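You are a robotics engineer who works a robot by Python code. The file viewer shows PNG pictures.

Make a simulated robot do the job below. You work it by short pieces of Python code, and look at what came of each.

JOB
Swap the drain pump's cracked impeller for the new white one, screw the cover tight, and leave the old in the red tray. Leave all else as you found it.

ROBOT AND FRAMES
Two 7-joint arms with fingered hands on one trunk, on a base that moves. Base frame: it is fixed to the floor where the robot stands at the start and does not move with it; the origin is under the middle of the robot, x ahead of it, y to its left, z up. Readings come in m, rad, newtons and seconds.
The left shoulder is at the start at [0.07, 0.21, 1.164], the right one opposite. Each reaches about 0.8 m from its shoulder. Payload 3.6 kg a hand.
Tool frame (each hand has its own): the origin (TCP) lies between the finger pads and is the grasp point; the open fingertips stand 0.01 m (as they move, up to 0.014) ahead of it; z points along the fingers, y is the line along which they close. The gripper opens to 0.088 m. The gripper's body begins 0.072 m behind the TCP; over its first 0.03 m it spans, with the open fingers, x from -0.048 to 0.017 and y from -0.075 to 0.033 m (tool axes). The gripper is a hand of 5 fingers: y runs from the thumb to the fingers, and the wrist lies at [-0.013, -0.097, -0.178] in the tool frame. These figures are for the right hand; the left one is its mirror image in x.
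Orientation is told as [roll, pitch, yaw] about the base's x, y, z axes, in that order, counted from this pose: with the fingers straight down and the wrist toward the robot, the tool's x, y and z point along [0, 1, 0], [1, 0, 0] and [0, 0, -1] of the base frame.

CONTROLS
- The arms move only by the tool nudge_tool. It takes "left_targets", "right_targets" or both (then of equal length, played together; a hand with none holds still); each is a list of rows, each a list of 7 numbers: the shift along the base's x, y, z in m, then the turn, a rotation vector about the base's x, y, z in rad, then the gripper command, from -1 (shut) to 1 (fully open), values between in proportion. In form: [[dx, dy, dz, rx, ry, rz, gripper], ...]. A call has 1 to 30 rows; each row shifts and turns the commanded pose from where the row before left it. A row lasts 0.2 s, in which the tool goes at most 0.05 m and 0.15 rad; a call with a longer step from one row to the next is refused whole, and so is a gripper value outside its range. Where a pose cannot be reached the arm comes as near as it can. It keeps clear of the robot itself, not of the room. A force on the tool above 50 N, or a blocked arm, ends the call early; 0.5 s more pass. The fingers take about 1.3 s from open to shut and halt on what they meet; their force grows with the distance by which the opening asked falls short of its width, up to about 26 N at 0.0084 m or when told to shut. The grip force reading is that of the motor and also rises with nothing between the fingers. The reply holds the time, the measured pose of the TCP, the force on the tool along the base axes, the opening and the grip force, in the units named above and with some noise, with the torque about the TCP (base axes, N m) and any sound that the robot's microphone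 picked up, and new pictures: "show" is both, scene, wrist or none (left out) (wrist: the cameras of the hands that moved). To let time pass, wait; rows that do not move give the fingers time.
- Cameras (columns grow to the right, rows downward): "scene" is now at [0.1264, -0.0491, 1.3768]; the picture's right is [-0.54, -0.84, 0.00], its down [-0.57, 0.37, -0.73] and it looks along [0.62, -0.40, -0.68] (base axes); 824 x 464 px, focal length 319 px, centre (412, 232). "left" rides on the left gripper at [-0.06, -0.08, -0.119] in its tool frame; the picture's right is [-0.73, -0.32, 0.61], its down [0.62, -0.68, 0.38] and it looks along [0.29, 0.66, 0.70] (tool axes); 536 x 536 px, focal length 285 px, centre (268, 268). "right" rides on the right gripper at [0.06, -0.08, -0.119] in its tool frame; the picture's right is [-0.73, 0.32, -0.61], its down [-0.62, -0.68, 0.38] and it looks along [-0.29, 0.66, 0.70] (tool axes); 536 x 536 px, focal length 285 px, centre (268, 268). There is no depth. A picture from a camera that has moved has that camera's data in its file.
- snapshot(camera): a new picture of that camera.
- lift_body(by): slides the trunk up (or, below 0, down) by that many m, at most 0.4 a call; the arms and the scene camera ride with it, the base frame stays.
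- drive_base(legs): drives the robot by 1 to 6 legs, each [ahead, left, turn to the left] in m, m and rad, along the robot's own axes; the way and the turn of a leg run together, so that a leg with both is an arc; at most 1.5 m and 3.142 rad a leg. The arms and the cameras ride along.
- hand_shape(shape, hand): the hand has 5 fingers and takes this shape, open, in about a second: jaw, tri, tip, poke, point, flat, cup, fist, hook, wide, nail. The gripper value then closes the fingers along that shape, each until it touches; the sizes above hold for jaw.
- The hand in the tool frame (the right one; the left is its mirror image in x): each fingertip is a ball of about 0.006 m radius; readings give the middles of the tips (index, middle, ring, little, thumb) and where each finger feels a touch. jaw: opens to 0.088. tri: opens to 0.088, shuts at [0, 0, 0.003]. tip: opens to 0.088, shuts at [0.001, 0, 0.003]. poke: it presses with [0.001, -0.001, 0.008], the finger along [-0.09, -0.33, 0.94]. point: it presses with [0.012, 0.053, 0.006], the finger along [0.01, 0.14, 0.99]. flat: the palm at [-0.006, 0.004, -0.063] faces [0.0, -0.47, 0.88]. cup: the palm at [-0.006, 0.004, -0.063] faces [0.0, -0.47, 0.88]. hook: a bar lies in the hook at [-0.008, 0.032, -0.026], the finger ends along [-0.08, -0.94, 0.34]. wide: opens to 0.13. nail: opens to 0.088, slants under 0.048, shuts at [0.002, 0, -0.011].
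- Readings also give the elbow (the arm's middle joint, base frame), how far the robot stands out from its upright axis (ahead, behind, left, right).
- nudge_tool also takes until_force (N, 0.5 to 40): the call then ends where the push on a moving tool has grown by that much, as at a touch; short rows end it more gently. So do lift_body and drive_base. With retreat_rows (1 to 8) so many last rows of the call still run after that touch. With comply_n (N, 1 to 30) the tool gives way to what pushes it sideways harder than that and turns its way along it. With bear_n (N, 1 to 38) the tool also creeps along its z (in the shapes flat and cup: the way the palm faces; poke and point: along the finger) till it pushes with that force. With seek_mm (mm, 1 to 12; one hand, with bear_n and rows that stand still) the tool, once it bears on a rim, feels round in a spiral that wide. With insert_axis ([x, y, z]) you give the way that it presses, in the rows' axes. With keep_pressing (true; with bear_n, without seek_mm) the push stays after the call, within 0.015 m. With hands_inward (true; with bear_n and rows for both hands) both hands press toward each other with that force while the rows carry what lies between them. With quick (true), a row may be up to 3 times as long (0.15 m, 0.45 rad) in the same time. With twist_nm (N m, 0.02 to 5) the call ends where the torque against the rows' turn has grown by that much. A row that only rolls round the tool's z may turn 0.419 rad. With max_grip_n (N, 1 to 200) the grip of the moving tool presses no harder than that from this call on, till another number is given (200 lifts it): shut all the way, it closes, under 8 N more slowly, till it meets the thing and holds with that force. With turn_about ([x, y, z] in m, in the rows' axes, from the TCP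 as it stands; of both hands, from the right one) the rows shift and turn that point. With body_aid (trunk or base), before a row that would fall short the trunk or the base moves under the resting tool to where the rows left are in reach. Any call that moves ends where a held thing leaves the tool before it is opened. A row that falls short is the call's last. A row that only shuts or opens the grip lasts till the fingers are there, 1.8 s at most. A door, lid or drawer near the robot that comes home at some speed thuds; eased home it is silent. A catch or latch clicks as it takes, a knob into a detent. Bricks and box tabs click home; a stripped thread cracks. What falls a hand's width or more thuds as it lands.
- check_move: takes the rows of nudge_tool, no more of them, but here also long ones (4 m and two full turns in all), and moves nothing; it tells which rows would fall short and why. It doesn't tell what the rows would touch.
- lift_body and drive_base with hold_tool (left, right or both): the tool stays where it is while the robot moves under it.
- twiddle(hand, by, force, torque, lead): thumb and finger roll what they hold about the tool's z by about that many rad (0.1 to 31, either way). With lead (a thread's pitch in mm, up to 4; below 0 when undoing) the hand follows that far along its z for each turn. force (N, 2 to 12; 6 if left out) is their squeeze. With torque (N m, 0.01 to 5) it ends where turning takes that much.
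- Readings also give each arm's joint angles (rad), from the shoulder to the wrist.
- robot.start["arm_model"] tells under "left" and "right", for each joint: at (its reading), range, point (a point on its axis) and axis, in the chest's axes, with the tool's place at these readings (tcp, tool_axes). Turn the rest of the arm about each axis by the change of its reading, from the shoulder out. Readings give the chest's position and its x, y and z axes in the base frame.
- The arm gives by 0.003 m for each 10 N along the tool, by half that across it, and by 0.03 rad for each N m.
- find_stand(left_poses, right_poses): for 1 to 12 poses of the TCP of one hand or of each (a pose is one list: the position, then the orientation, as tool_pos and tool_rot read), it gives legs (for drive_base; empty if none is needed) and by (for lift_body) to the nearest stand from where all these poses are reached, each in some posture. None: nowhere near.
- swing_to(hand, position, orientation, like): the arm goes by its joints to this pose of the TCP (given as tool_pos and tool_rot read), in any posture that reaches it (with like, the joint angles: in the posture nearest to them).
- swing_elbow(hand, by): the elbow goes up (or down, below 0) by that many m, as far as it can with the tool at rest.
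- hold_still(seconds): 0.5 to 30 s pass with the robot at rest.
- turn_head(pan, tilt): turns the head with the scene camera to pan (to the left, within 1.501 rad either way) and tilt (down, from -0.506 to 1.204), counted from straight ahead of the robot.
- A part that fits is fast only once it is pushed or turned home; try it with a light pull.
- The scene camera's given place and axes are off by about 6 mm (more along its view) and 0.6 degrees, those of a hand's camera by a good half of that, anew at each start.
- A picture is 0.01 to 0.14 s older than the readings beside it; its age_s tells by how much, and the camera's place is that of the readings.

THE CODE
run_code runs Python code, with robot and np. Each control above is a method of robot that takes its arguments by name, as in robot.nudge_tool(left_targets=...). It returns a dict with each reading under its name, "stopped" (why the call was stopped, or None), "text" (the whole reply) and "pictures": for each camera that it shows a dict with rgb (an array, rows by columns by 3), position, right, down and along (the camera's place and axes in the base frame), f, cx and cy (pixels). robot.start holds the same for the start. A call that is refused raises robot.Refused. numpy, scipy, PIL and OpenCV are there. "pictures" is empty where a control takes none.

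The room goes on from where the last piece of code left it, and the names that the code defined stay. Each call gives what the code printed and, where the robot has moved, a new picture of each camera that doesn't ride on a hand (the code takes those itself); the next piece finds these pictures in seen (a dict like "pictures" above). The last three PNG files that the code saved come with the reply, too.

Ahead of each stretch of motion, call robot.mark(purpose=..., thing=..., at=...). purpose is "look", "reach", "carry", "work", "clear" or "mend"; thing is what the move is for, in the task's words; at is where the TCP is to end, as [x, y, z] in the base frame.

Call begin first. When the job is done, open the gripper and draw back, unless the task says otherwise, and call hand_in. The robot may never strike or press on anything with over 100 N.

Request:
begin()

```text
The code runs in /workdir/runs/start0.
time: 0.0
left_tool_pos: [0.5144, -0.0004, 1.0673]
left_tool_rot: [0.001, 0.001, 0.002]
left_force: [0.8, -0.9, 0.0]
left_torque: [0.0, 0.0, -0.02]
left_width: 0.0876
left_gripper_force: 0.0
left_shape: jaw
left_fingertips: [[-0.0046, 0.0489, 0.0021], [0.009, 0.0505, 0.0032], [0.0228, 0.0501, -0.0003], [0.037, 0.0486, -0.0159], [-0.0001, -0.0499, 0.0017]]
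left_joint angles: [1.932, 0.38, -1.716, 1.855, 1.243, -1.412, 1.52]
left_elbow: [0.345, 0.2991, 1.2637]
right_tool_pos: [0.3987, -0.4105, 1.0663]
right_tool_rot: [0.003, -0.001, 0.0]
right_force: [0.2, -0.7, 0.2]
right_torque: [0.0, 0.02, 0.0]
right_width: 0.0876
right_gripper_force: 0.0
right_shape: jaw
right_fingertips: [[0.0053, 0.0492, 0.0022], [-0.0091, 0.0503, 0.0031], [-0.0225, 0.0501, -0.0002], [-0.0363, 0.048, -0.0157], [-0.0005, -0.0498, 0.0006]]
right_joint angles: [0.581, 2.066, -0.571, 2.203, 1.67, -0.784, 0.457]
right_elbow: [0.0183, -0.4906, 1.2884]
trunk travel left (down, up): [-0.7, 0.24]
robot x, y, heading: [0.001, -0.0042, -0.002]
stands out: [0.578, 0.267, 0.354, 0.561]
chest position: [0.0022, -0.0011, 1.1636]
chest axes: [[1.0, 0.0, -0.0021], [0.0, 1.0, 0.0013], [0.0021, -0.0013, 1.0]]
head pan, tilt: [-0.571, 0.747]
at 0 s; pictures: scene
```

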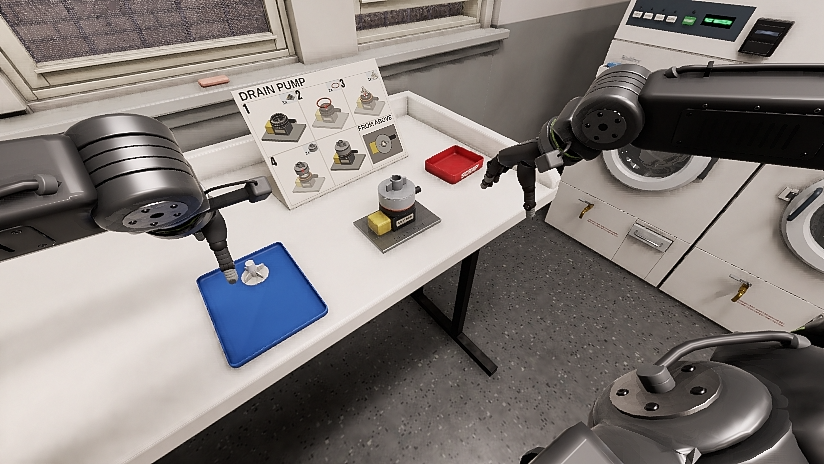

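```python
from PIL import Image
import numpy as np, cv2
print(robot.start.keys())
P=robot.start['pictures']
print(P.keys())
s=P['scene']
print({k:v for k,v in s.items() if k!='rgb'})
def save(p,name,box=None,scale=1):
    im=Image.fromarray(np.array(p['rgb'] if isinstance(p,dict) else p).astype(np.uint8))
    if box: im=im.crop(box)
    if scale!=1: im=im.resize((int(im.width*scale),int(im.height*scale)),Image.LANCZOS)
    im.save(name)
save(s,'a.png',(220,45,500,265),4)
L=robot.snapshot(camera='left'); R=robot.snapshot(camera='right')
print(L.keys())
save(L['pictures']['left'],'l.png',None,1.5)
save(R['pictures']['right'],'r.png',None,1.5)
print(robot.start['arm_model'])
```

```text
dict_keys(['stopped', 'text', 'time', 'left_tool_pos', 'left_tool_rot', 'left_force', 'left_torque', 'left_width', 'left_gripper_force', 'left_shape', 'left_fingertips', 'left_joint angles', 'left_elbow', 'right_tool_pos', 'right_tool_rot', 'right_force', 'right_torque', 'right_width', 'right_gripper_force', 'right_shape', 'right_fingertips', 'right_joint angles', 'right_elbow', 'trunk travel left (down, up)', 'robot x, y, heading', 'stands out', 'chest position', 'chest axes', 'head pan, tilt', 'pictures', 'arm_model'])
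dict_keys(['scene', 'right', 'left'])
{'position': array([ 0.1264, -0.0491,  1.3768]), 'right': array([-0.5408, -0.8412,  0.    ]), 'down': array([-0.5726,  0.3681, -0.7326]), 'along': array([ 0.6162, -0.3961, -0.6807]), 'f': 319.3, 'cx': 412.0, 'cy': 232.0, 'age_s': 0.03}
dict_keys(['stopped', 'text', 'taken', 'pictures'])
{'left': {'at': [1.93225, 0.38083, -1.71548, 1.85459, 1.2425, -1.41162, 1.52053], 'range': [[-1.15192, 2.96706], [-0.40143, 2.56563], [-2.56563, 2.56563], [0.03491, 2.51327], [-2.86234, 2.86234], [-1.41372, 1.41372], [-3.00197, 3.00197]], 'point': [[0.0676, 0.1439, 0.0001], [0.0676, 0.2118, 0.0], [0.1474, 0.2461, 0.0303], [0.3452, 0.2993, 0.1011], [0.3854, 0.2103, 0.1014], [0.4124, 0.015, 0.0826], [0.4456, 0.015, 0.0388]], 'axis': [[0.0, -1.0, 0.0013], [-0.3557, 0.0012, 0.9346], [-0.8677, -0.3721, -0.3297], [0.3019, 0.1325, -0.9441], [-0.1363, 0.9861, 0.0948], [-0.7958, -0.052, -0.6033], [-0.6041, 0.0005, 0.7969]], 'slides': [False, False, False, False, False, False, False], 'tcp': [0.5098, 0.0022, -0.0949], 'tool_axes': [[-0.001, 1.0, -0.0014], [1.0, 0.0011, 0.0029], [0.0029, -0.0014, -1.0]]}, 'right': {'at': [0.58085, 2.06664, -0.57107, 2.20191, 1.67063, -0.78418, 0.45675], 'range': [[-1.15192, 2.96706], [-0.40143, 2.56563], [-2.56563, 2.56563], [0.03491, 2.51327], [-2.86234, 2.86234], [-1.41372, 1.41372], [-3.00197, 3.00197]], 'point': [[0.0676, -0.1408, 0.0005], [0.0676, -0.2087, 0.0006], [0.0435, -0.2896, 0.0372], [0.0153, -0.4859, 0.1247], [0.1126, -0.482, 0.1183], [0.2974, -0.4204, 0.0824], [0.3306, -0.4205, 0.0386]], 'axis': [[0.0, -1.0, 0.0013], [-0.8349, -0.0007, -0.5504], [-0.2619, -0.879, 0.3984], [0.044, 0.4015, 0.9148], [0.9329, 0.311, -0.1814], [0.3512, -0.8971, 0.268], [0.6045, -0.0013, -0.7966]], 'slides': [False, False, False, False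, False, False, False], 'tcp': [0.3948, -0.4081, -0.0951], 'tool_axes': [[0.0002, 1.0, -0.0015], [1.0, -0.0002, 0.0033], [0.0033, -0.0015, -1.0]]}}
at 0 s; pictures: a.png, l.png, r.png
```

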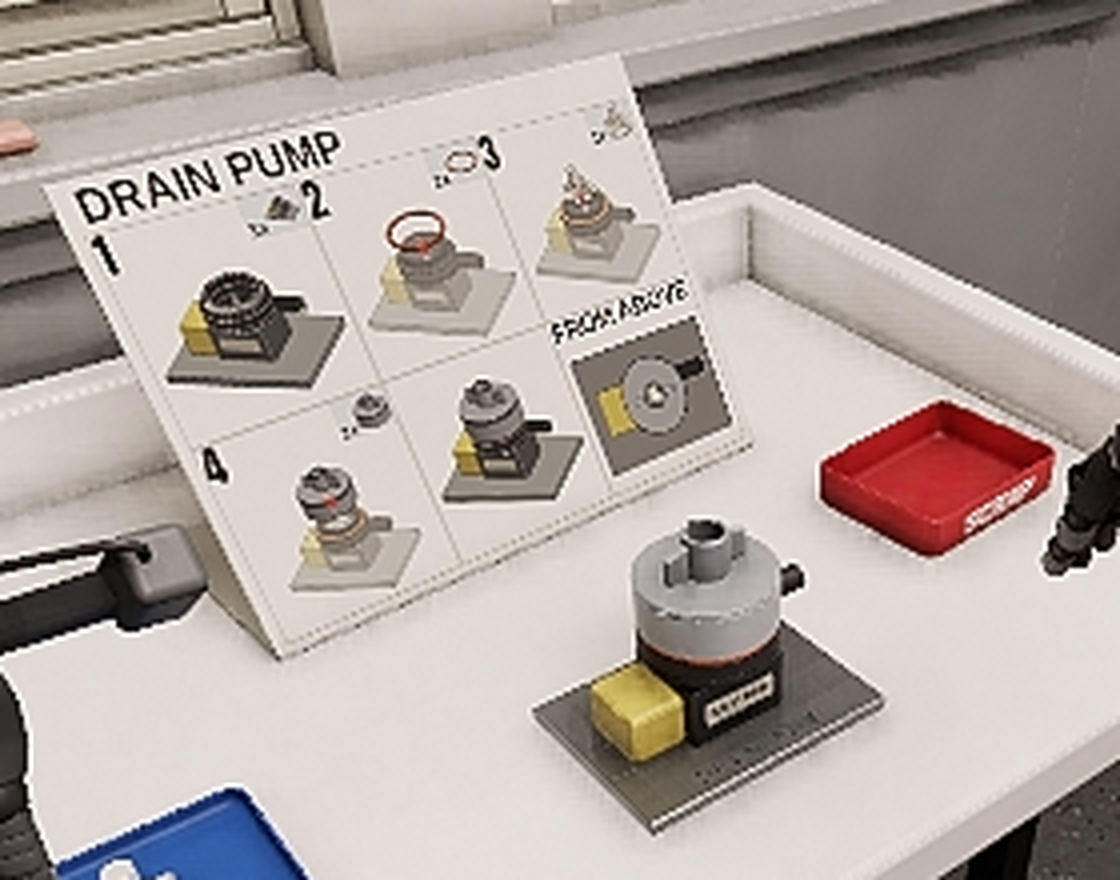

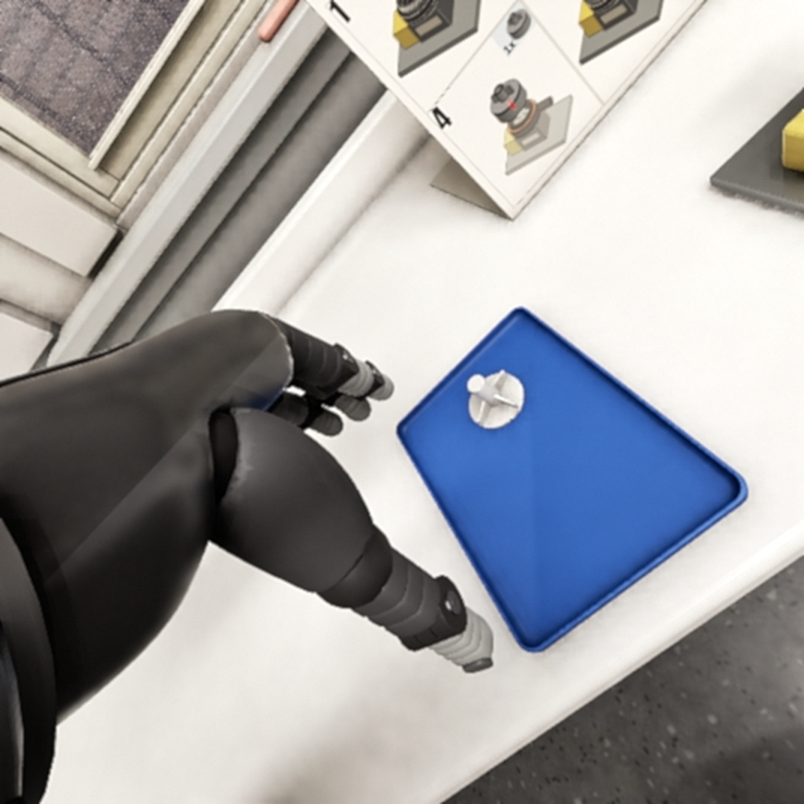

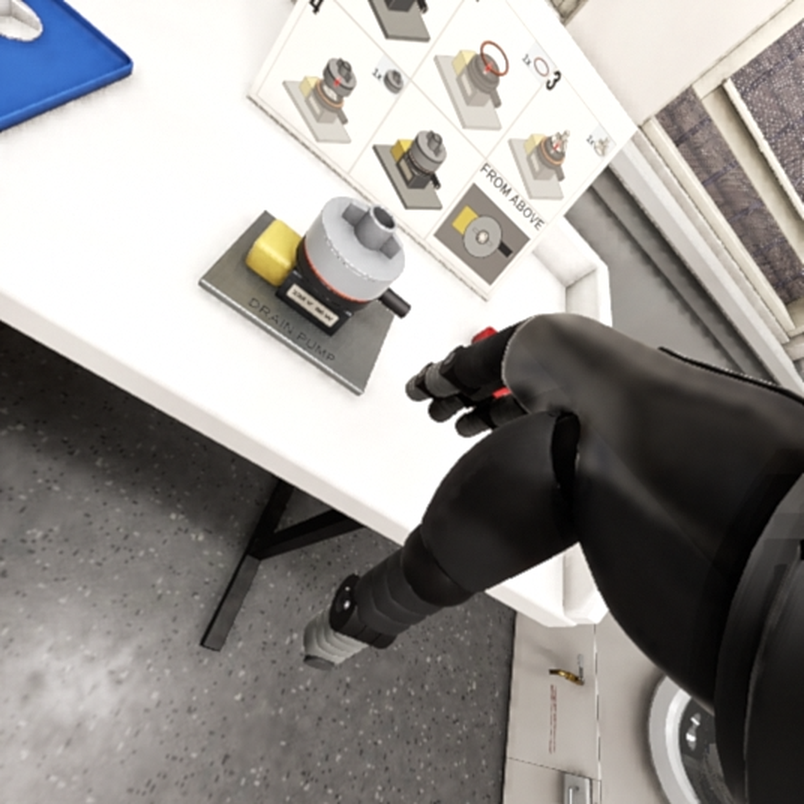

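```python
l0=L['pictures']['left']; r0=R['pictures']['right']; s0=s
for p in (l0,r0): print({k:v for k,v in p.items() if k!='rgb'})
save(r0,'a.png',(120,110,300,280),6)
save(r0,'b.png',(150,0,430,210),4)
save(l0,'c.png',(290,225,370,305),10)
```

```text
{'position': array([ 0.4334, -0.0601,  1.1866]), 'right': array([-0.3226, -0.7267, -0.6066]), 'down': array([-0.6831,  0.6223, -0.3822]), 'along': array([ 0.6552,  0.291 , -0.6971]), 'f': 285.4, 'cx': 268.0, 'cy': 268.0, 'age_s': 0.034}
{'position': array([ 0.3208, -0.3495,  1.185 ]), 'right': array([ 0.323 , -0.7279,  0.6049]), 'down': array([-0.6824, -0.622 , -0.3841]), 'along': array([ 0.6558, -0.2886, -0.6975]), 'f': 285.4, 'cx': 268.0, 'cy': 268.0, 'age_s': 0.03}
at 0 s; pictures: a.png, b.png, c.png
```

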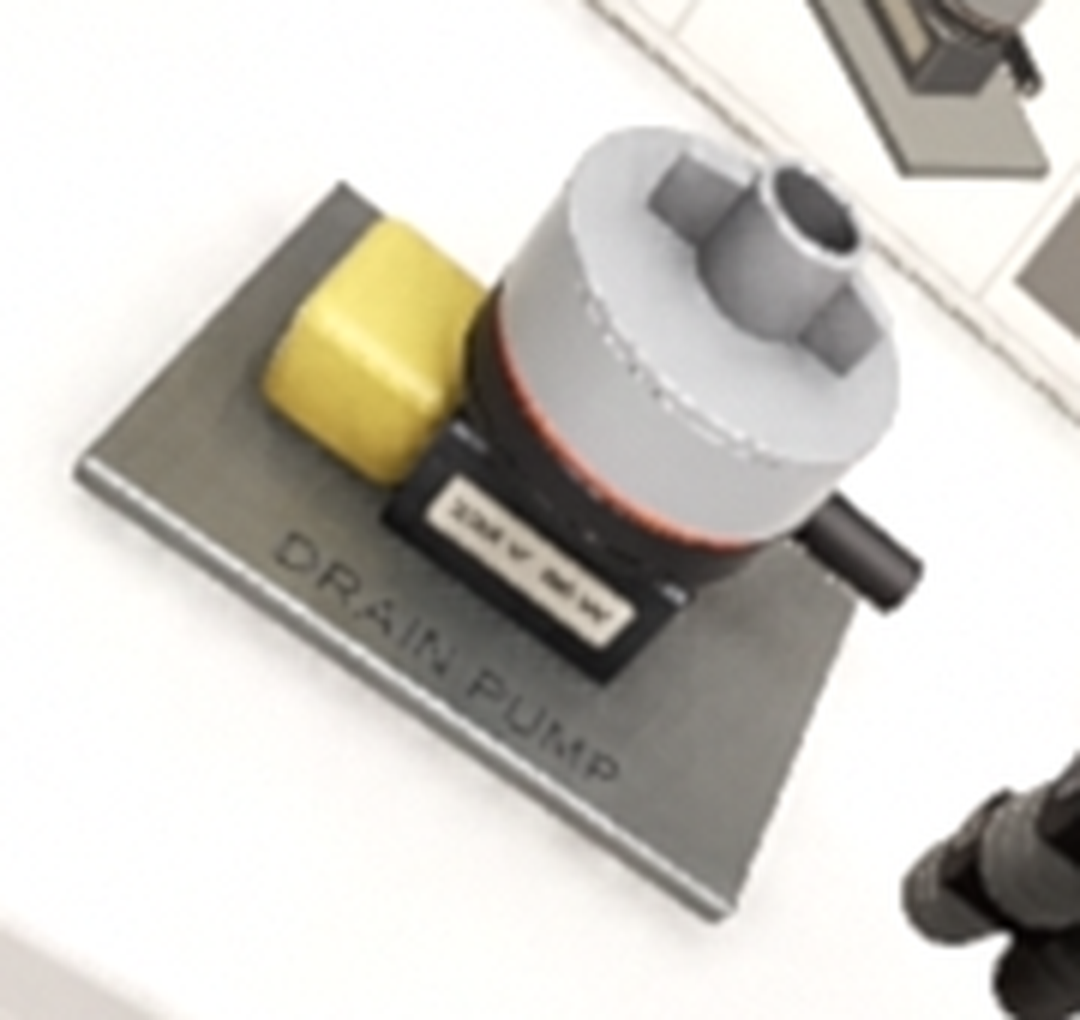

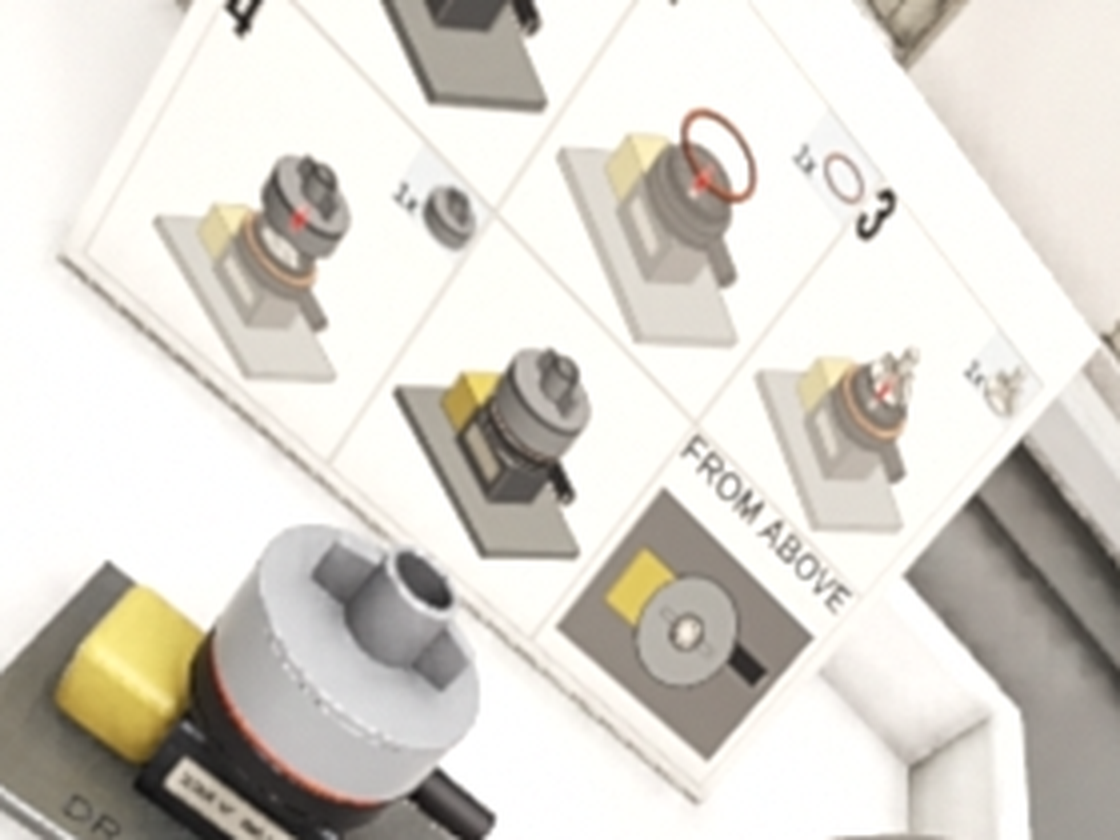

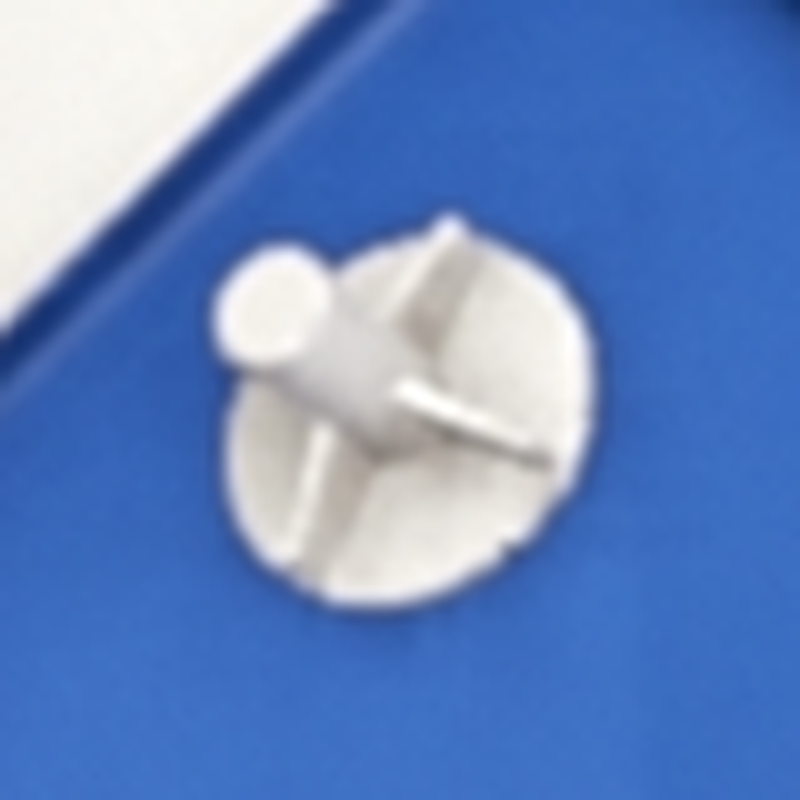

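```python
def ray(p,u,v):
    d=np.array(p['along'])+np.array(p['right'])*(u-p['cx'])/p['f']+np.array(p['down'])*(v-p['cy'])/p['f']
    return np.array(p['position']),d/np.linalg.norm(d)
def tri(obs):
    A=np.zeros((3,3));b=np.zeros(3)
    for p,u,v in obs:
        o,d=ray(p,u,v);M=np.eye(3)-np.outer(d,d);A+=M;b+=M@o
    x=np.linalg.solve(A,b)
    res=[np.linalg.norm(np.cross(x-ray(p,u,v)[0],ray(p,u,v)[1])) for p,u,v in obs]
    return x.round(4),np.round(res,4)
def onz(p,u,v,z):
    o,d=ray(p,u,v);return (o+d*(z-o[2])/d[2]).round(4)
def proj(p,X):
    X=np.array(X,float)-np.array(p['position']);z=X@np.array(p['along'])
    return np.array([p['cx']+p['f']*(X@np.array(p['right']))/z,p['cy']+p['f']*(X@np.array(p['down']))/z]).T
print('inlet',tri([(s0,396.75,177.5),(r0,255.3,145)]))
print('plate FL',tri([(s0,383.75,251.25),(r0,133.3,187)]))
print('plate FR',tri([(s0,441,220),(r0,240.8,261.7)]))
print('plate BL',tri([(s0,353.75,222.5),(r0,177,140.5),(l0,711/1.5,180/1.5)]))
print('card BL',tri([(s0,220+281/4,45+658/4),(r0,150+62/4,258/4),(l0,512/1.5,219/1.5)]))
print('card BR',tri([(s0,220+752/4,45+446/4),(r0,150+697/4,800/4)]))
save(s0,'a.png',(185,230,345,380),7)
save(s0,'b.png',(345,135,495,265),7)
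save(l0,'c.png',(250,190,520,450),4)
```

```text
inlet (array([ 0.6491, -0.3449,  0.9866]), array([0.002, 0.002]))
plate FL (array([ 0.5788, -0.2635,  0.8586]), array([0.0018, 0.0018]))
plate FR (array([ 0.6028, -0.4409,  0.8521]), array([0.0026, 0.0026]))
plate BL (array([ 0.7012, -0.2501,  0.8631]), array([0.0037, 0.0025, 0.0018]))
card BL (array([ 0.8465, -0.1356,  0.8552]), array([0.0035, 0.0014, 0.0024]))
card BR (array([ 0.9119, -0.539 ,  0.8551]), array([0.0035, 0.0035]))
at 0 s; pictures: a.png, b.png, c.png
```

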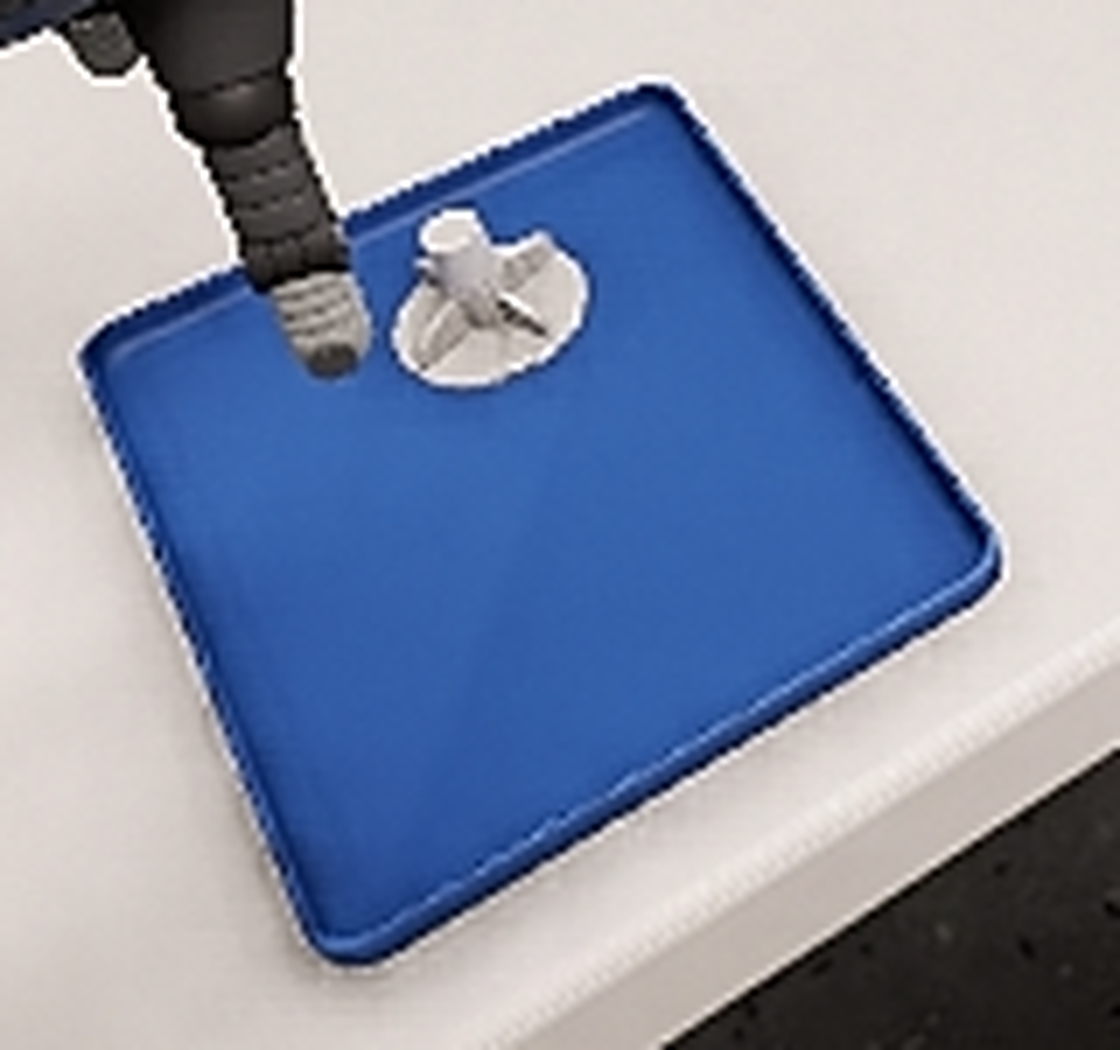

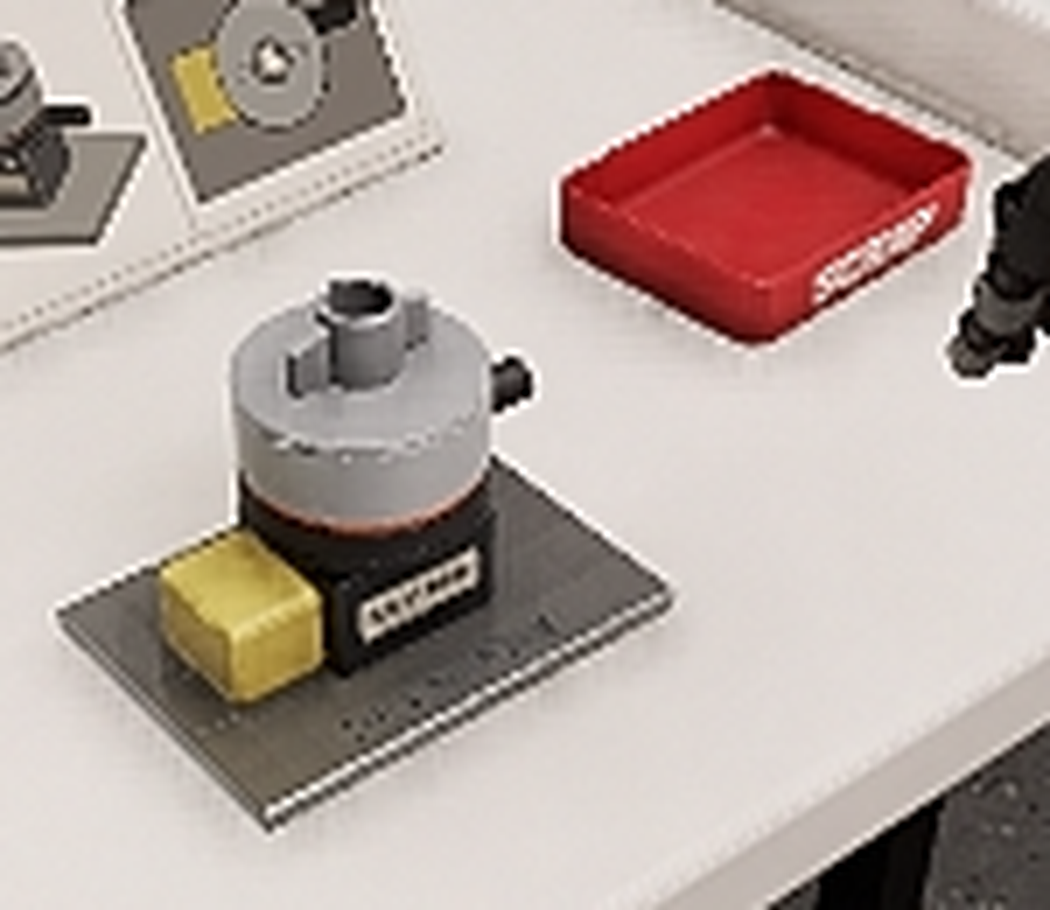

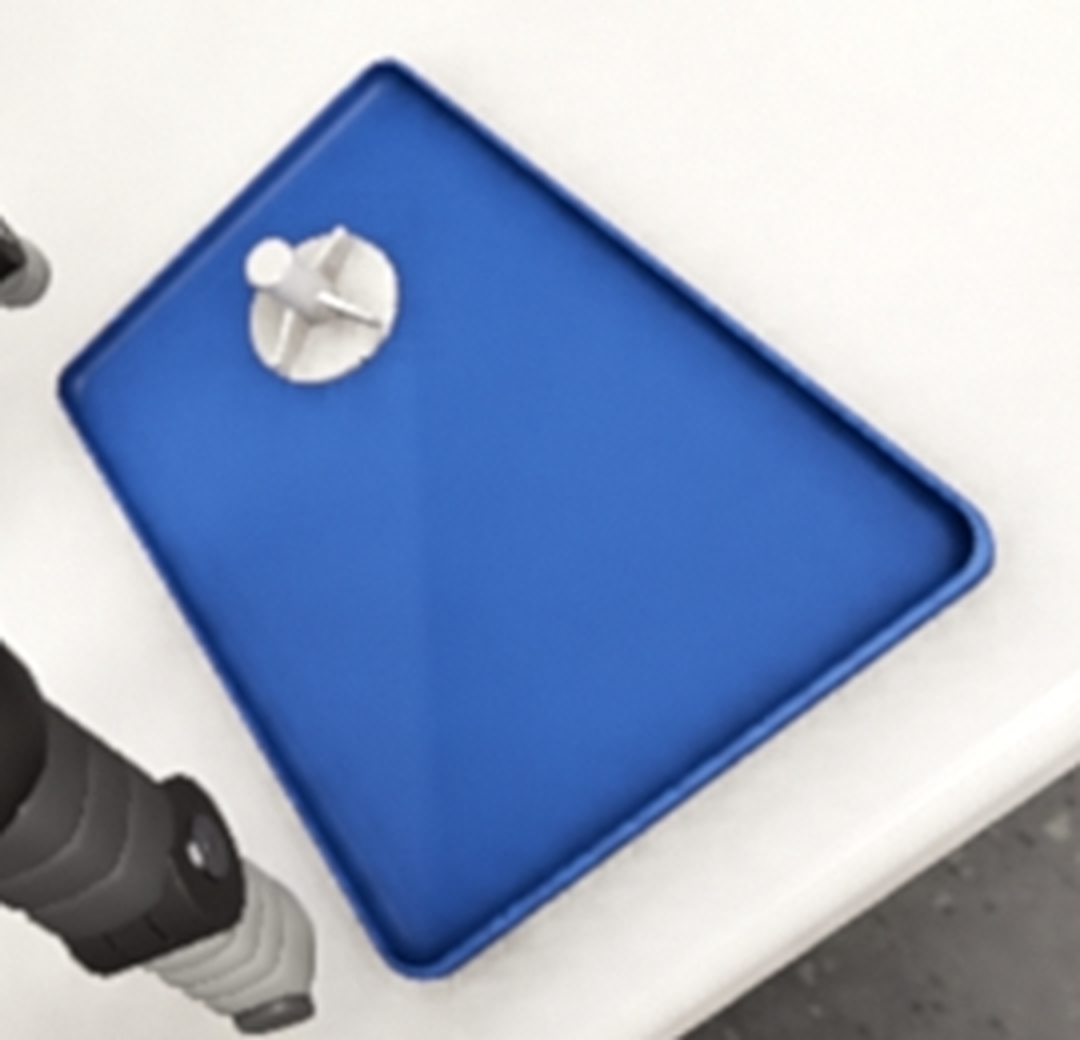

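```python
print('hub top',tri([(s0,185+450/7,230+232/7),(l0,317.3,255.5)]))
print('disc c',tri([(s0,185+492/7,230+312/7),(l0,331,267)]))
for nm,a,b in [('BR',(660,82),(387,60)),('FR',(1000,565),(990,545)),('FL',(340,955),(425,972)),('BL',(82,350),(60,385))]:
    print(nm,tri([(s0,185+a[0]/7,230+a[1]/7),(l0,250+b[0]/4,190+b[1]/4)]))
zt=0.853
for q in [(565,190),(765,290),(970,160),(775,72)]:
    print('red rim',onz(s0,345+q[0]/7,135+q[1]/7,zt+0.027))
print('red bottom',onz(s0,345+755/7,135+345/7,zt),onz(s0,345+562/7,135+240/7,zt))
print('table edge',onz(s0,155,458,zt),onz(s0,400,283,zt),onz(s0,520,212,zt))
from PIL import ImageDraw
def overlay(p,circs,box,scale,name,pts=[]):
    im=Image.fromarray(np.array(p['rgb']).astype(np.uint8)).crop(box)
    im=im.resize((int(im.width*scale),int(im.height*scale)),Image.BICUBIC)
    d=ImageDraw.Draw(im)
    for c,r,col in circs:
        t=np.linspace(0,2*np.pi,90)
        X=np.array(c)+np.stack([r*np.cos(t),r*np.sin(t),0*t],1)
        uv=(proj(p,X)-np.array(box[:2]))*scale
        for q in uv: d.ellipse([q[0]-1,q[1]-1,q[0]+1,q[1]+1],fill=col)
    for X,col in pts:
        q=(proj(p,X)-np.array(box[:2]))*scale
        d.ellipse([q[0]-3,q[1]-3,q[0]+3,q[1]+3],fill=col)
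    im.save(name)
c=[0.648,-0.344]
circ=[(c+[0.9866],0.013,'red'),(c+[0.96],0.040,'green'),(c+[0.925],0.040,'blue')]
overlay(r0,circ,(120,110,300,280),6,'a.png')
overlay(s0,circ,(345,155,455,265),9,'b.png')
```

```text
hub top (array([ 0.6842, -0.0042,  0.8744]), array([0.0009, 0.0009]))
disc c (array([ 0.6749, -0.0058,  0.8459]), array([0.0016, 0.0016]))
BR (array([ 0.7372, -0.0776,  0.8558]), array([0.0024, 0.0024]))
FR (array([ 0.5004, -0.1017,  0.8557]), array([0.002, 0.002]))
FL (array([0.482 , 0.0695, 0.8559]), array([0.0021, 0.0021]))
BL (array([0.7295, 0.1032, 0.843 ]), array([0.0007, 0.0007]))
red rim [ 0.812  -0.5386  0.88  ]
red rim [ 0.705  -0.5624  0.88  ]
red rim [ 0.7374 -0.7011  0.88  ]
red rim [ 0.8459 -0.6794  0.88  ]
red bottom [ 0.7064 -0.5615  0.853 ] [ 0.8155 -0.5403  0.853 ]
table edge [0.4086 0.1874 0.853 ] [ 0.4843 -0.2498  0.853 ] [ 0.5135 -0.6297  0.853 ]
at 0 s; pictures: a.png, b.png
```

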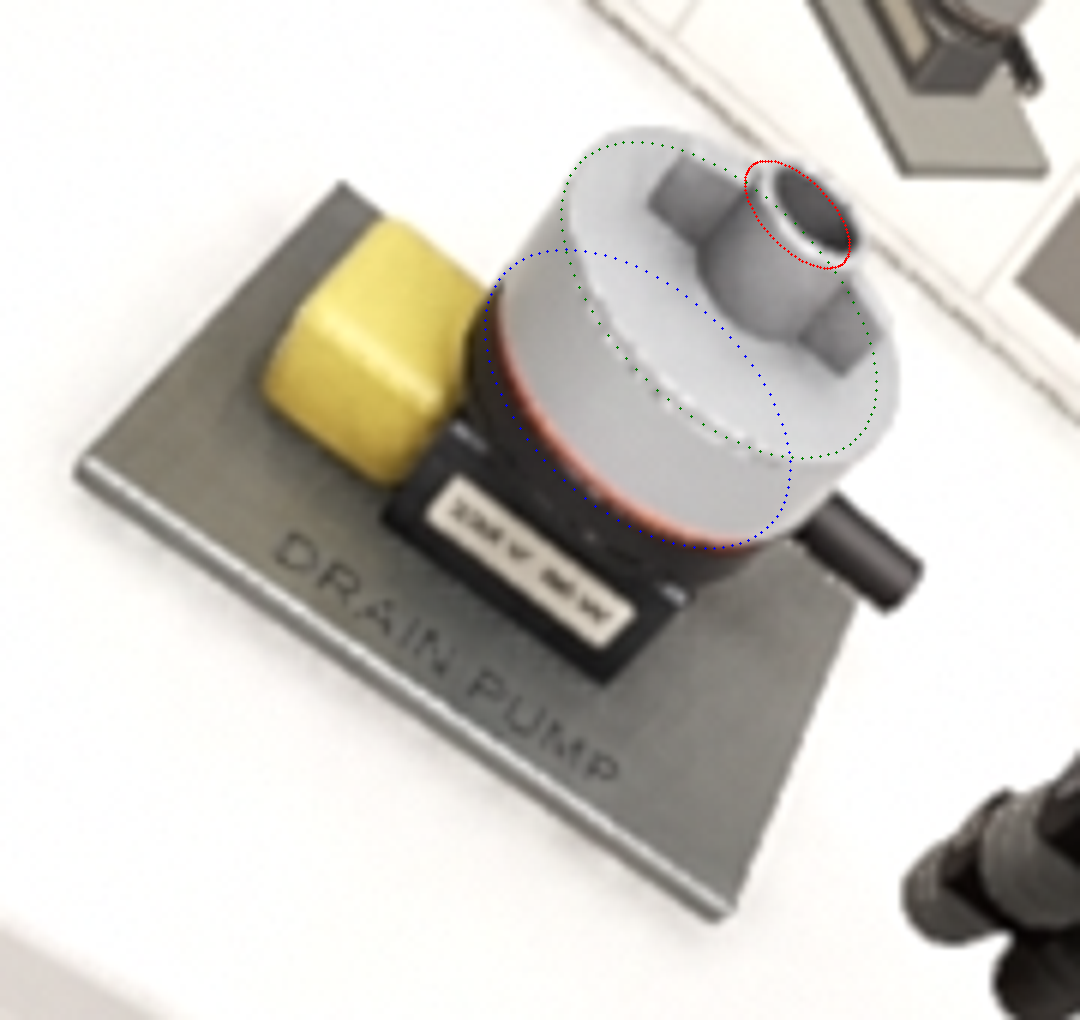

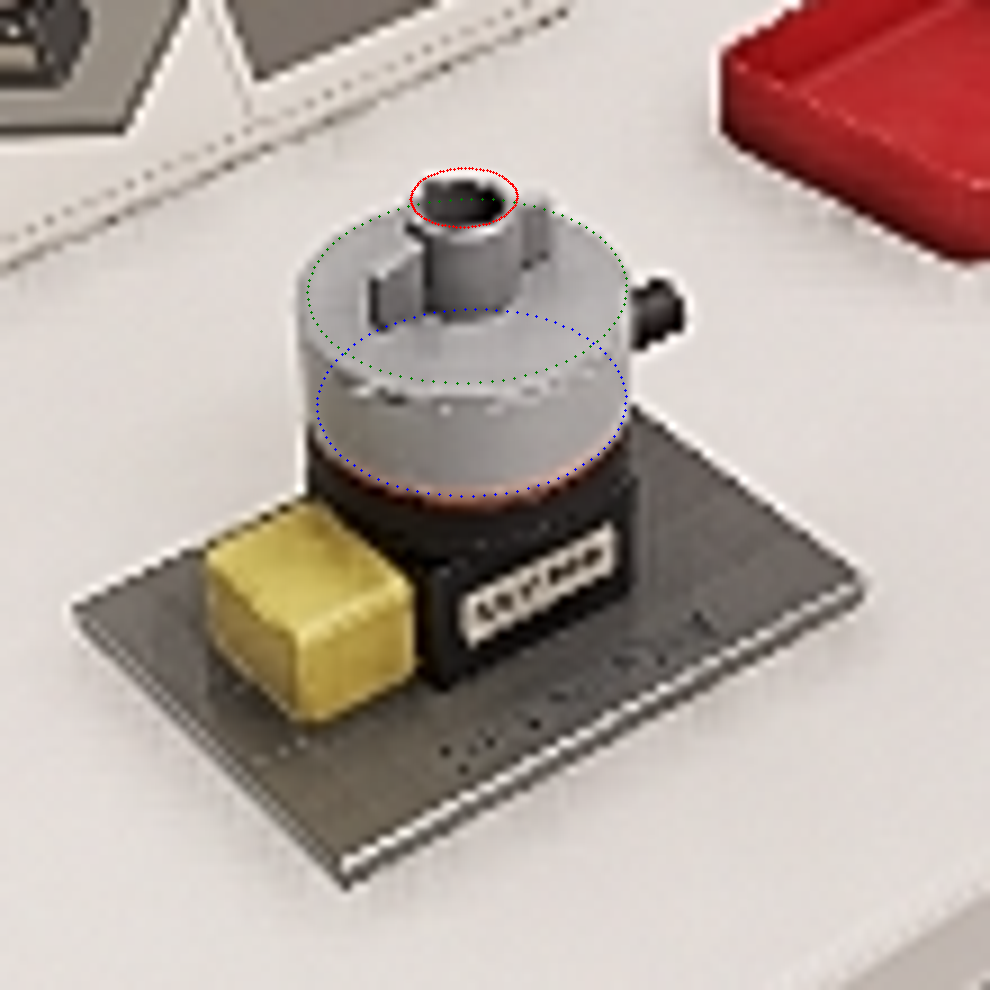

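```python
from scipy.spatial.transform import Rotation as Rot
R0=np.array([[0,1,0],[1,0,0],[0,0,-1]],float).T
def Rof(rpy): return Rot.from_euler('xyz',rpy).as_matrix()@R0
st=robot.start
def chk(hand,pos,yaw0,dyaw,n=20,cur=None):
    cur=cur or st
    p=np.array(cur[hand+'_tool_pos']); y=cur[hand+'_tool_rot'][2]
    rows=[list(np.array(pos)-p)+[0,0,yaw0-y,1]]+[[0,0,0,0,0,dyaw/n,1]]*n
    return robot.check_move(**{hand+'_targets':rows})
r=chk('left',[0.5,0.05,0.95],0,3.0); print(r.keys()); print(r['text'])
r=chk('left',[0.5,0.05,0.95],0,-3.0); print(r['text'])
r=chk('right',[0.5,-0.05,0.95],0,3.0); print(r['text'])
r=chk('right',[0.5,-0.05,0.95],0,-3.0); print(r['text'])
```

```text
dict_keys(['stopped', 'text', 'left hand would fall short', 'left fingertips at the last pose, as now bent (base frame)', 'pictures'])
left hand would fall short: row 13, 14, 15, 16, 17, 18, 19, 20, 21 (row 13: joint 3, 6 at its end (1 is at the shoulder); short by 0.002 m and 0.105 rad; no clear posture reaches the last pose from here; it does with the base 0.1 m ahead and 0.0 to the left; it does with the tool turned by [-0.035, -0.262, 0.0] rad about the base axes; with body_aid the robot looks for a place from which the rows are in reach)
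left fingertips at the last pose, as now bent (base frame): [[0.451, 0.063, 0.948], [0.448, 0.049, 0.947], [0.446, 0.035, 0.95], [0.446, 0.022, 0.966], [0.548, 0.044, 0.949]]
left hand would fall short: row 20, 21 (row 20: joint 5, 6 at its end (1 is at the shoulder); short by 0.003 m and 0.175 rad; no clear posture reaches the last pose from here; it does with the base 0.1 m ahead and 0.0 to the left; it does with the tool turned by [0.035, -0.262, 0.0] rad about the base axes; with body_aid the robot looks for a place from which the rows are in reach)
left fingertips at the last pose, as now bent (base frame): [[0.45, 0.049, 0.948], [0.451, 0.035, 0.947], [0.452, 0.021, 0.95], [0.456, 0.008, 0.966], [0.548, 0.058, 0.949]]
right hand would fall short: row 20, 21 (row 20: joint 5, 6 at its end (1 is at the shoulder); short by 0.003 m and 0.175 rad; no clear posture reaches the last pose from here; it does with the base 0.071 m ahead and 0.071 to the left; it does with the tool turned by [0.157, -0.209, 0.0] rad about the base axes; with body_aid the robot looks for a place from which the rows are in reach)
right fingertips at the last pose, as now bent (base frame): [[0.45, -0.047, 0.949], [0.451, -0.033, 0.948], [0.453, -0.019, 0.951], [0.457, -0.007, 0.967], [0.549, -0.057, 0.95]]
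right hand would fall short: row 5, 6, 7, 8, 9, 10, 11, 12, 13, 14, 15, 16, 17, 18, 19, 20, 21 (row 5: the arm would meet the other arm; short by 0.0 m and 0.192 rad; no clear posture reaches the last pose from here; it does with the base 0.071 m ahead and 0.071 to the left; it does with the tool turned by [0.209, -0.157, 0.0] rad about the base axes; with body_aid the robot looks for a place from which the rows are in reach)
right fingertips at the last pose, as now bent (base frame): [[0.452, -0.061, 0.949], [0.449, -0.048, 0.948], [0.447, -0.034, 0.951], [0.447, -0.021, 0.967], [0.549, -0.042, 0.95]]
at 0 s; pictures: scene
```

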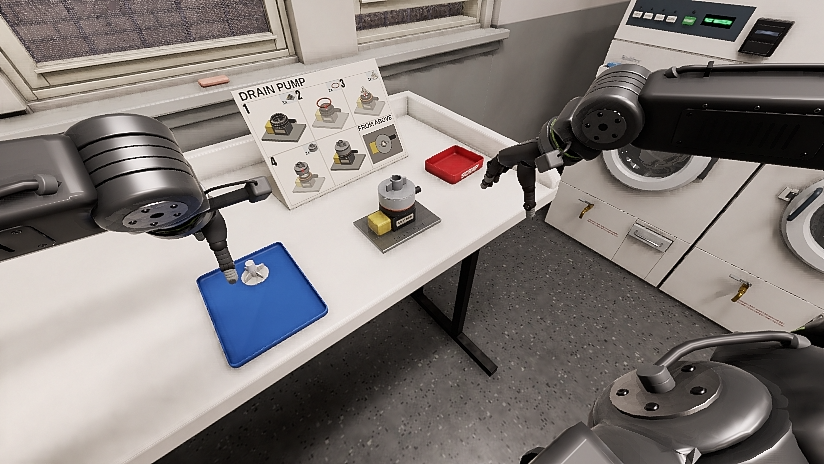

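```python
import re,time
def rng(hand,pos,y0=0.0):
    out=[]
    for sg in (-1,1):
        r=chk(hand,pos,y0,sg*4.2,28)
        t=r[hand+' hand would fall short'] if hand+' hand would fall short' in r else r['text']
        m=re.search(r'row (\d+)',str(t))
        if m:
            k=int(m.group(1)); why=re.search(r'\(row \d+: ([^;]*)',str(t)).group(1)[:28]
            out.append((round(y0+sg*0.15*(k-2),2),why))
        else: out.append((y0+sg*4.2,'ok'))
    return out
t0=time.time()
for pos in [(0.5,0.0,0.95),(0.45,0.0,0.95),(0.5,0.1,0.95),(0.45,0.1,0.95),(0.45,0.2,0.95),(0.5,0.0,0.85),(0.45,0.0,0.85),(0.45,0.1,0.85),(0.45,0.1,0.75),(0.55,0.1,0.95)]:
    print(pos,rng('left',pos))
print(time.time()-t0)
for pos in [(0.649,-0.345,0.95),(0.55,-0.25,0.95),(0.5,-0.2,0.95)]:
    print(pos,rng('right',pos))
```

```text
(0.5, 0.0, 0.95) [(-2.55, 'joint 5, 6 at its end (1 is '), (1.5, 'the arm would meet the robot')]
(0.45, 0.0, 0.95) [(-3.0, 'joint 5, 6 at its end (1 is '), (1.65, 'the arm would meet the robot')]
(0.5, 0.1, 0.95) [(-2.55, 'joint 5, 6 at its end (1 is '), (1.8, 'joint 3, 6 at its end (1 is ')]
(0.45, 0.1, 0.95) [(-3.0, 'joint 3, 5, 6 at its end (1 '), (2.1, 'joint 3, 6, 7 at its end (1 ')]
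(0.45, 0.2, 0.95) [(-2.85, 'joint 3, 6 at its end (1 is '), (1.95, 'joint 3, 6, 7 at its end (1 ')]
(0.5, 0.0, 0.85) [(-2.7, 'joint 5, 6 at its end (1 is '), (1.65, 'joint 3, 6 at its end (1 is ')]
(0.45, 0.0, 0.85) [(-3.3, 'joint 3, 6 at its end (1 is '), (1.95, 'joint 3, 6, 7 at its end (1 ')]
(0.45, 0.1, 0.85) [(-4.05, 'joint 6, 7 at its end (1 is '), (1.8, 'joint 3, 7 at its end (1 is ')]
(0.45, 0.1, 0.75) [(-4.2, 'ok'), (1.5, 'joint 6, 7 at its end (1 is ')]
(0.55, 0.1, 0.95) [(-2.25, 'joint 5, 6 at its end (1 is '), (1.5, 'joint 3, 6 at its end (1 is ')]
13.69978141784668
(0.649, -0.345, 0.95) [(-1.65, 'joint 3, 6 at its end (1 is '), (1.2, 'joint 5, 6 at its end (1 is ')]
(0.55, -0.25, 0.95) [(-1.65, 'joint 3, 6 at its end (1 is '), (2.1, 'joint 5, 6 at its end (1 is ')]
(0.5, -0.2, 0.95) [(-1.8, 'joint 3, 6 at its end (1 is '), (2.4, 'joint 3, 5, 6 at its end (1 ')]
at 0 s; pictures: scene
```

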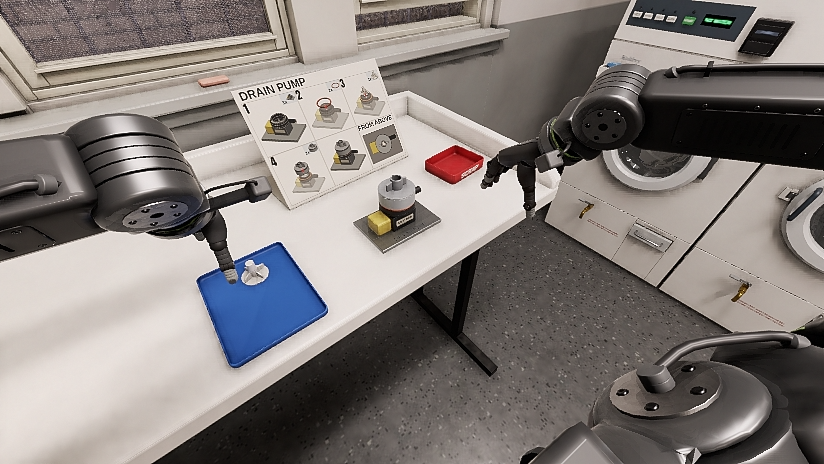

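```python
print('foot',onz(s0,493,375,0.0),onz(s0,415,295,0.02),onz(s0,458,338,0.03))
PUMP=np.array([0.649,-0.345]); NEW=np.array([0.678,-0.005]); RED=np.array([0.775,-0.62])
def rel(b,p):
    c,s_=np.cos(b[2]),np.sin(b[2]);d=np.array(p)-np.array(b[:2]);return np.array([c*d[0]+s_*d[1],-s_*d[0]+c*d[1]])
for b in [(0.18,-0.28,0.127),(0.19,-0.31,0.127),(0.19,-0.28,0.0),(0.19,-0.33,0.25)]:
    for up in (0,0.08):
        pp=rel(b,PUMP);pn=rel(b,NEW);pr=rel(b,RED)
        print(b,up,pp.round(3),pn.round(3),pr.round(3))
        print('   L',rng('left',[*pp,0.95-up]))
        for nm,q in (('new',pn),('red',pr)):
            w=np.linalg.norm(q-np.array([0.07,-0.21]))-0.097
            print('   ',nm,'wrist dist',round(np.hypot(w,1.164+up-0.875-0.178),3))
```

```text
foot [ 0.4302 -0.6559  0.    ] [ 0.9454 -0.5939  0.02  ] [ 0.634 -0.625  0.03 ]
(0.18, -0.28, 0.127) 0 [ 0.457 -0.124] [0.529 0.21 ] [ 0.547 -0.413]
   L [(-2.7, 'joint 5, 6 at its end (1 is '), (0.6, 'the arm would meet the robot')]
    new wrist dist 0.536
    red wrist dist 0.436
(0.18, -0.28, 0.127) 0.08 [ 0.457 -0.124] [0.529 0.21 ] [ 0.547 -0.413]
   L [(-2.7, 'joint 2, 3, 6 at its end (1 '), (0.75, 'joint 2, 6 at its end (1 is ')]
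    new wrist dist 0.559
    red wrist dist 0.463
(0.19, -0.31, 0.127) 0 [ 0.451 -0.093] [0.523 0.241] [ 0.541 -0.382]
   L [(-2.85, 'joint 5, 6 at its end (1 is '), (0.9, 'the arm would meet the robot')]
    new wrist dist 0.553
    red wrist dist 0.419
(0.19, -0.31, 0.127) 0.08 [ 0.451 -0.093] [0.523 0.241] [ 0.541 -0.382]
   L [(-2.85, 'joint 3, 6 at its end (1 is '), (0.9, 'the arm would meet the robot')]
    new wrist dist 0.575
    red wrist dist 0.447
(0.19, -0.28, 0.0) 0 [ 0.459 -0.065] [0.488 0.275] [ 0.585 -0.34 ]
   L [(-2.85, 'joint 5, 6 at its end (1 is '), (1.05, 'the arm would meet the robot')]
    new wrist dist 0.554
    red wrist dist 0.448
(0.19, -0.28, 0.0) 0.08 [ 0.459 -0.065] [0.488 0.275] [ 0.585 -0.34 ]
   L [(-2.85, 'joint 5, 6 at its end (1 is '), (1.2, 'the arm would meet the robot')]
    new wrist dist 0.576
    red wrist dist 0.474
(0.19, -0.33, 0.25) 0 [ 0.441 -0.128] [0.553 0.194] [ 0.495 -0.426]
   L [(-2.7, 'joint 5, 6 at its end (1 is '), (0.6, 'the arm would meet the robot')]
    new wrist dist 0.544
    red wrist dist 0.396
(0.19, -0.33, 0.25) 0.08 [ 0.441 -0.128] [0.553 0.194] [ 0.495 -0.426]
   L [(-2.85, 'joint 2, 3, 6 at its end (1 '), (0.6, 'joint 2, 6 at its end (1 is ')]
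    new wrist dist 0.566
    red wrist dist 0.425
at 0 s; pictures: scene
```

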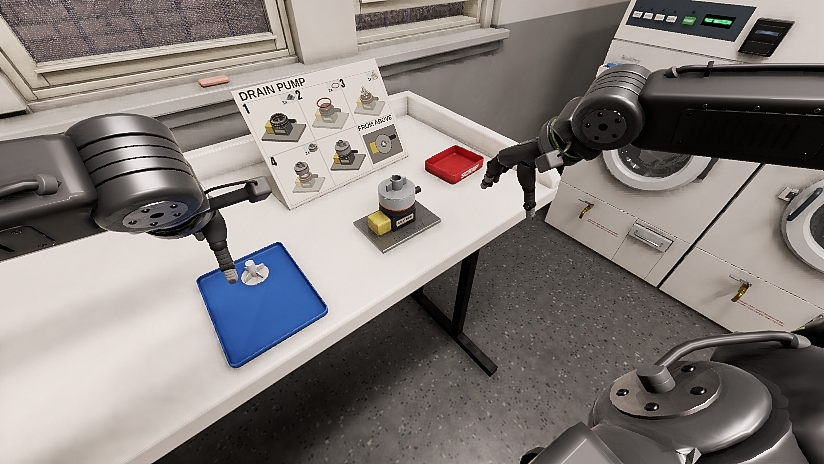

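```python
from scipy.optimize import least_squares
AM=robot.start['arm_model']
def fk(hand,q):
    m=AM[hand];T=np.eye(4);pts=[]
    for i in range(7):
        a=np.array(m['axis'][i]);a=a/np.linalg.norm(a);p=np.array(m['point'][i])
        pts.append((T@np.r_[p,1])[:3])
        Ri=Rot.from_rotvec(a*(q[i]-m['at'][i])).as_matrix();Ti=np.eye(4);Ti[:3,:3]=Ri;Ti[:3,3]=p-Ri@p
        T=T@Ti
    return (T@np.r_[m['tcp'],1])[:3],T[:3,:3]@np.array(m['tool_axes']).T,np.array(pts)
def ik(hand,pos,Rm,q0=None):
    m=AM[hand];lo,hi=np.array(m['range']).T
    q0=np.clip(np.array(m['at'] if q0 is None else q0),lo+1e-3,hi-1e-3)
    def f(q):
        p,Rr,_=fk(hand,q);return np.r_[(p-pos)*10,Rot.from_matrix(Rr@Rm.T).as_rotvec(),0.01*(q-q0)]
    s_=least_squares(f,q0,bounds=(lo,hi));return s_.x,np.linalg.norm(f(s_.x)[:6])
ch=np.array([0.002,0,1.1636])
for yaw in (0.3,0.6,0.9,1.2):
    for z in (0.87,1.0):
        q,e=ik('right',np.array([0.488,0.275,z])-ch,Rof([0,0,yaw]));print('new',yaw,z,q.round(2),round(e,4))
    q,e=ik('right',np.array([0.459,-0.065,0.95])-ch,Rof([0,0,yaw]));print('pump',yaw,q.round(2),round(e,4))
    q,e=ik('right',np.array([0.585,-0.34,0.88])-ch,Rof([0,0,yaw]));print('red',yaw,q.round(2),round(e,4))
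print('washer',onz(s0,545,220,0),onz(s0,660,287,0),onz(s0,735,335,0))
print('card top',tri([(s0,220+620/4,45+54/4),(r0,637/1.5,128/1.5)]))
```

```text
new 0.3 0.87 [ 1.22 -0.4  -1.57  1.    0.61 -1.2   1.24] 0.0666
new 0.3 1.0 [-1.15  2.57  1.03  2.12  2.86  0.27 -0.44] 2.2567
pump 0.3 [ 1.3   0.73 -1.41  2.21  0.81 -1.41  1.18] 0.0006
red 0.3 [ 0.87  1.04 -0.92  1.53  1.18 -0.93  0.09] 0.0002
new 0.6 0.87 [ 1.13 -0.39 -1.41  0.98  0.6  -1.13  0.82] 0.0004
new 0.6 1.0 [-1.15  2.57  1.05  2.11  2.86  0.24 -0.63] 2.204
pump 0.6 [ 1.02  0.73 -1.08  2.18  0.88 -1.37  0.69] 0.0003
red 0.6 [ 0.89  1.   -0.89  1.4   1.46 -0.98 -0.4 ] 0.0003
new 0.9 0.87 [ 1.14 -0.34 -1.39  0.97  0.8  -1.    0.44] 0.0004
new 0.9 1.0 [-1.15  2.57  1.06  2.11  2.86  0.2  -0.81] 2.1707
pump 0.9 [ 1.04  0.77 -1.08  2.11  1.1  -1.23  0.32] 0.0002
red 0.9 [ 0.92  0.93 -0.85  1.22  1.63 -1.15 -0.84] 0.0004
new 1.2 0.87 [ 1.16 -0.34 -1.35  0.88  1.07 -0.94 -0.03] 0.0005
new 1.2 1.0 [-1.15  2.57  1.08  2.11  2.86  0.16 -0.99] 2.1579
pump 1.2 [ 1.06  0.76 -1.07  2.01  1.35 -1.19 -0.09] 0.0002
red 1.2 [ 1.    0.82 -0.83  1.01  1.7  -1.36 -1.22] 0.0006
washer [ 0.9958 -1.6518  0.    ] [ 0.2928 -1.7316  0.    ] [-0.0471 -1.7431  0.    ]
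card top (array([ 1.0487, -0.5147,  1.115 ]), array([0.0018, 0.0018]))
at 0 s; pictures: none, as the robot has not moved
```

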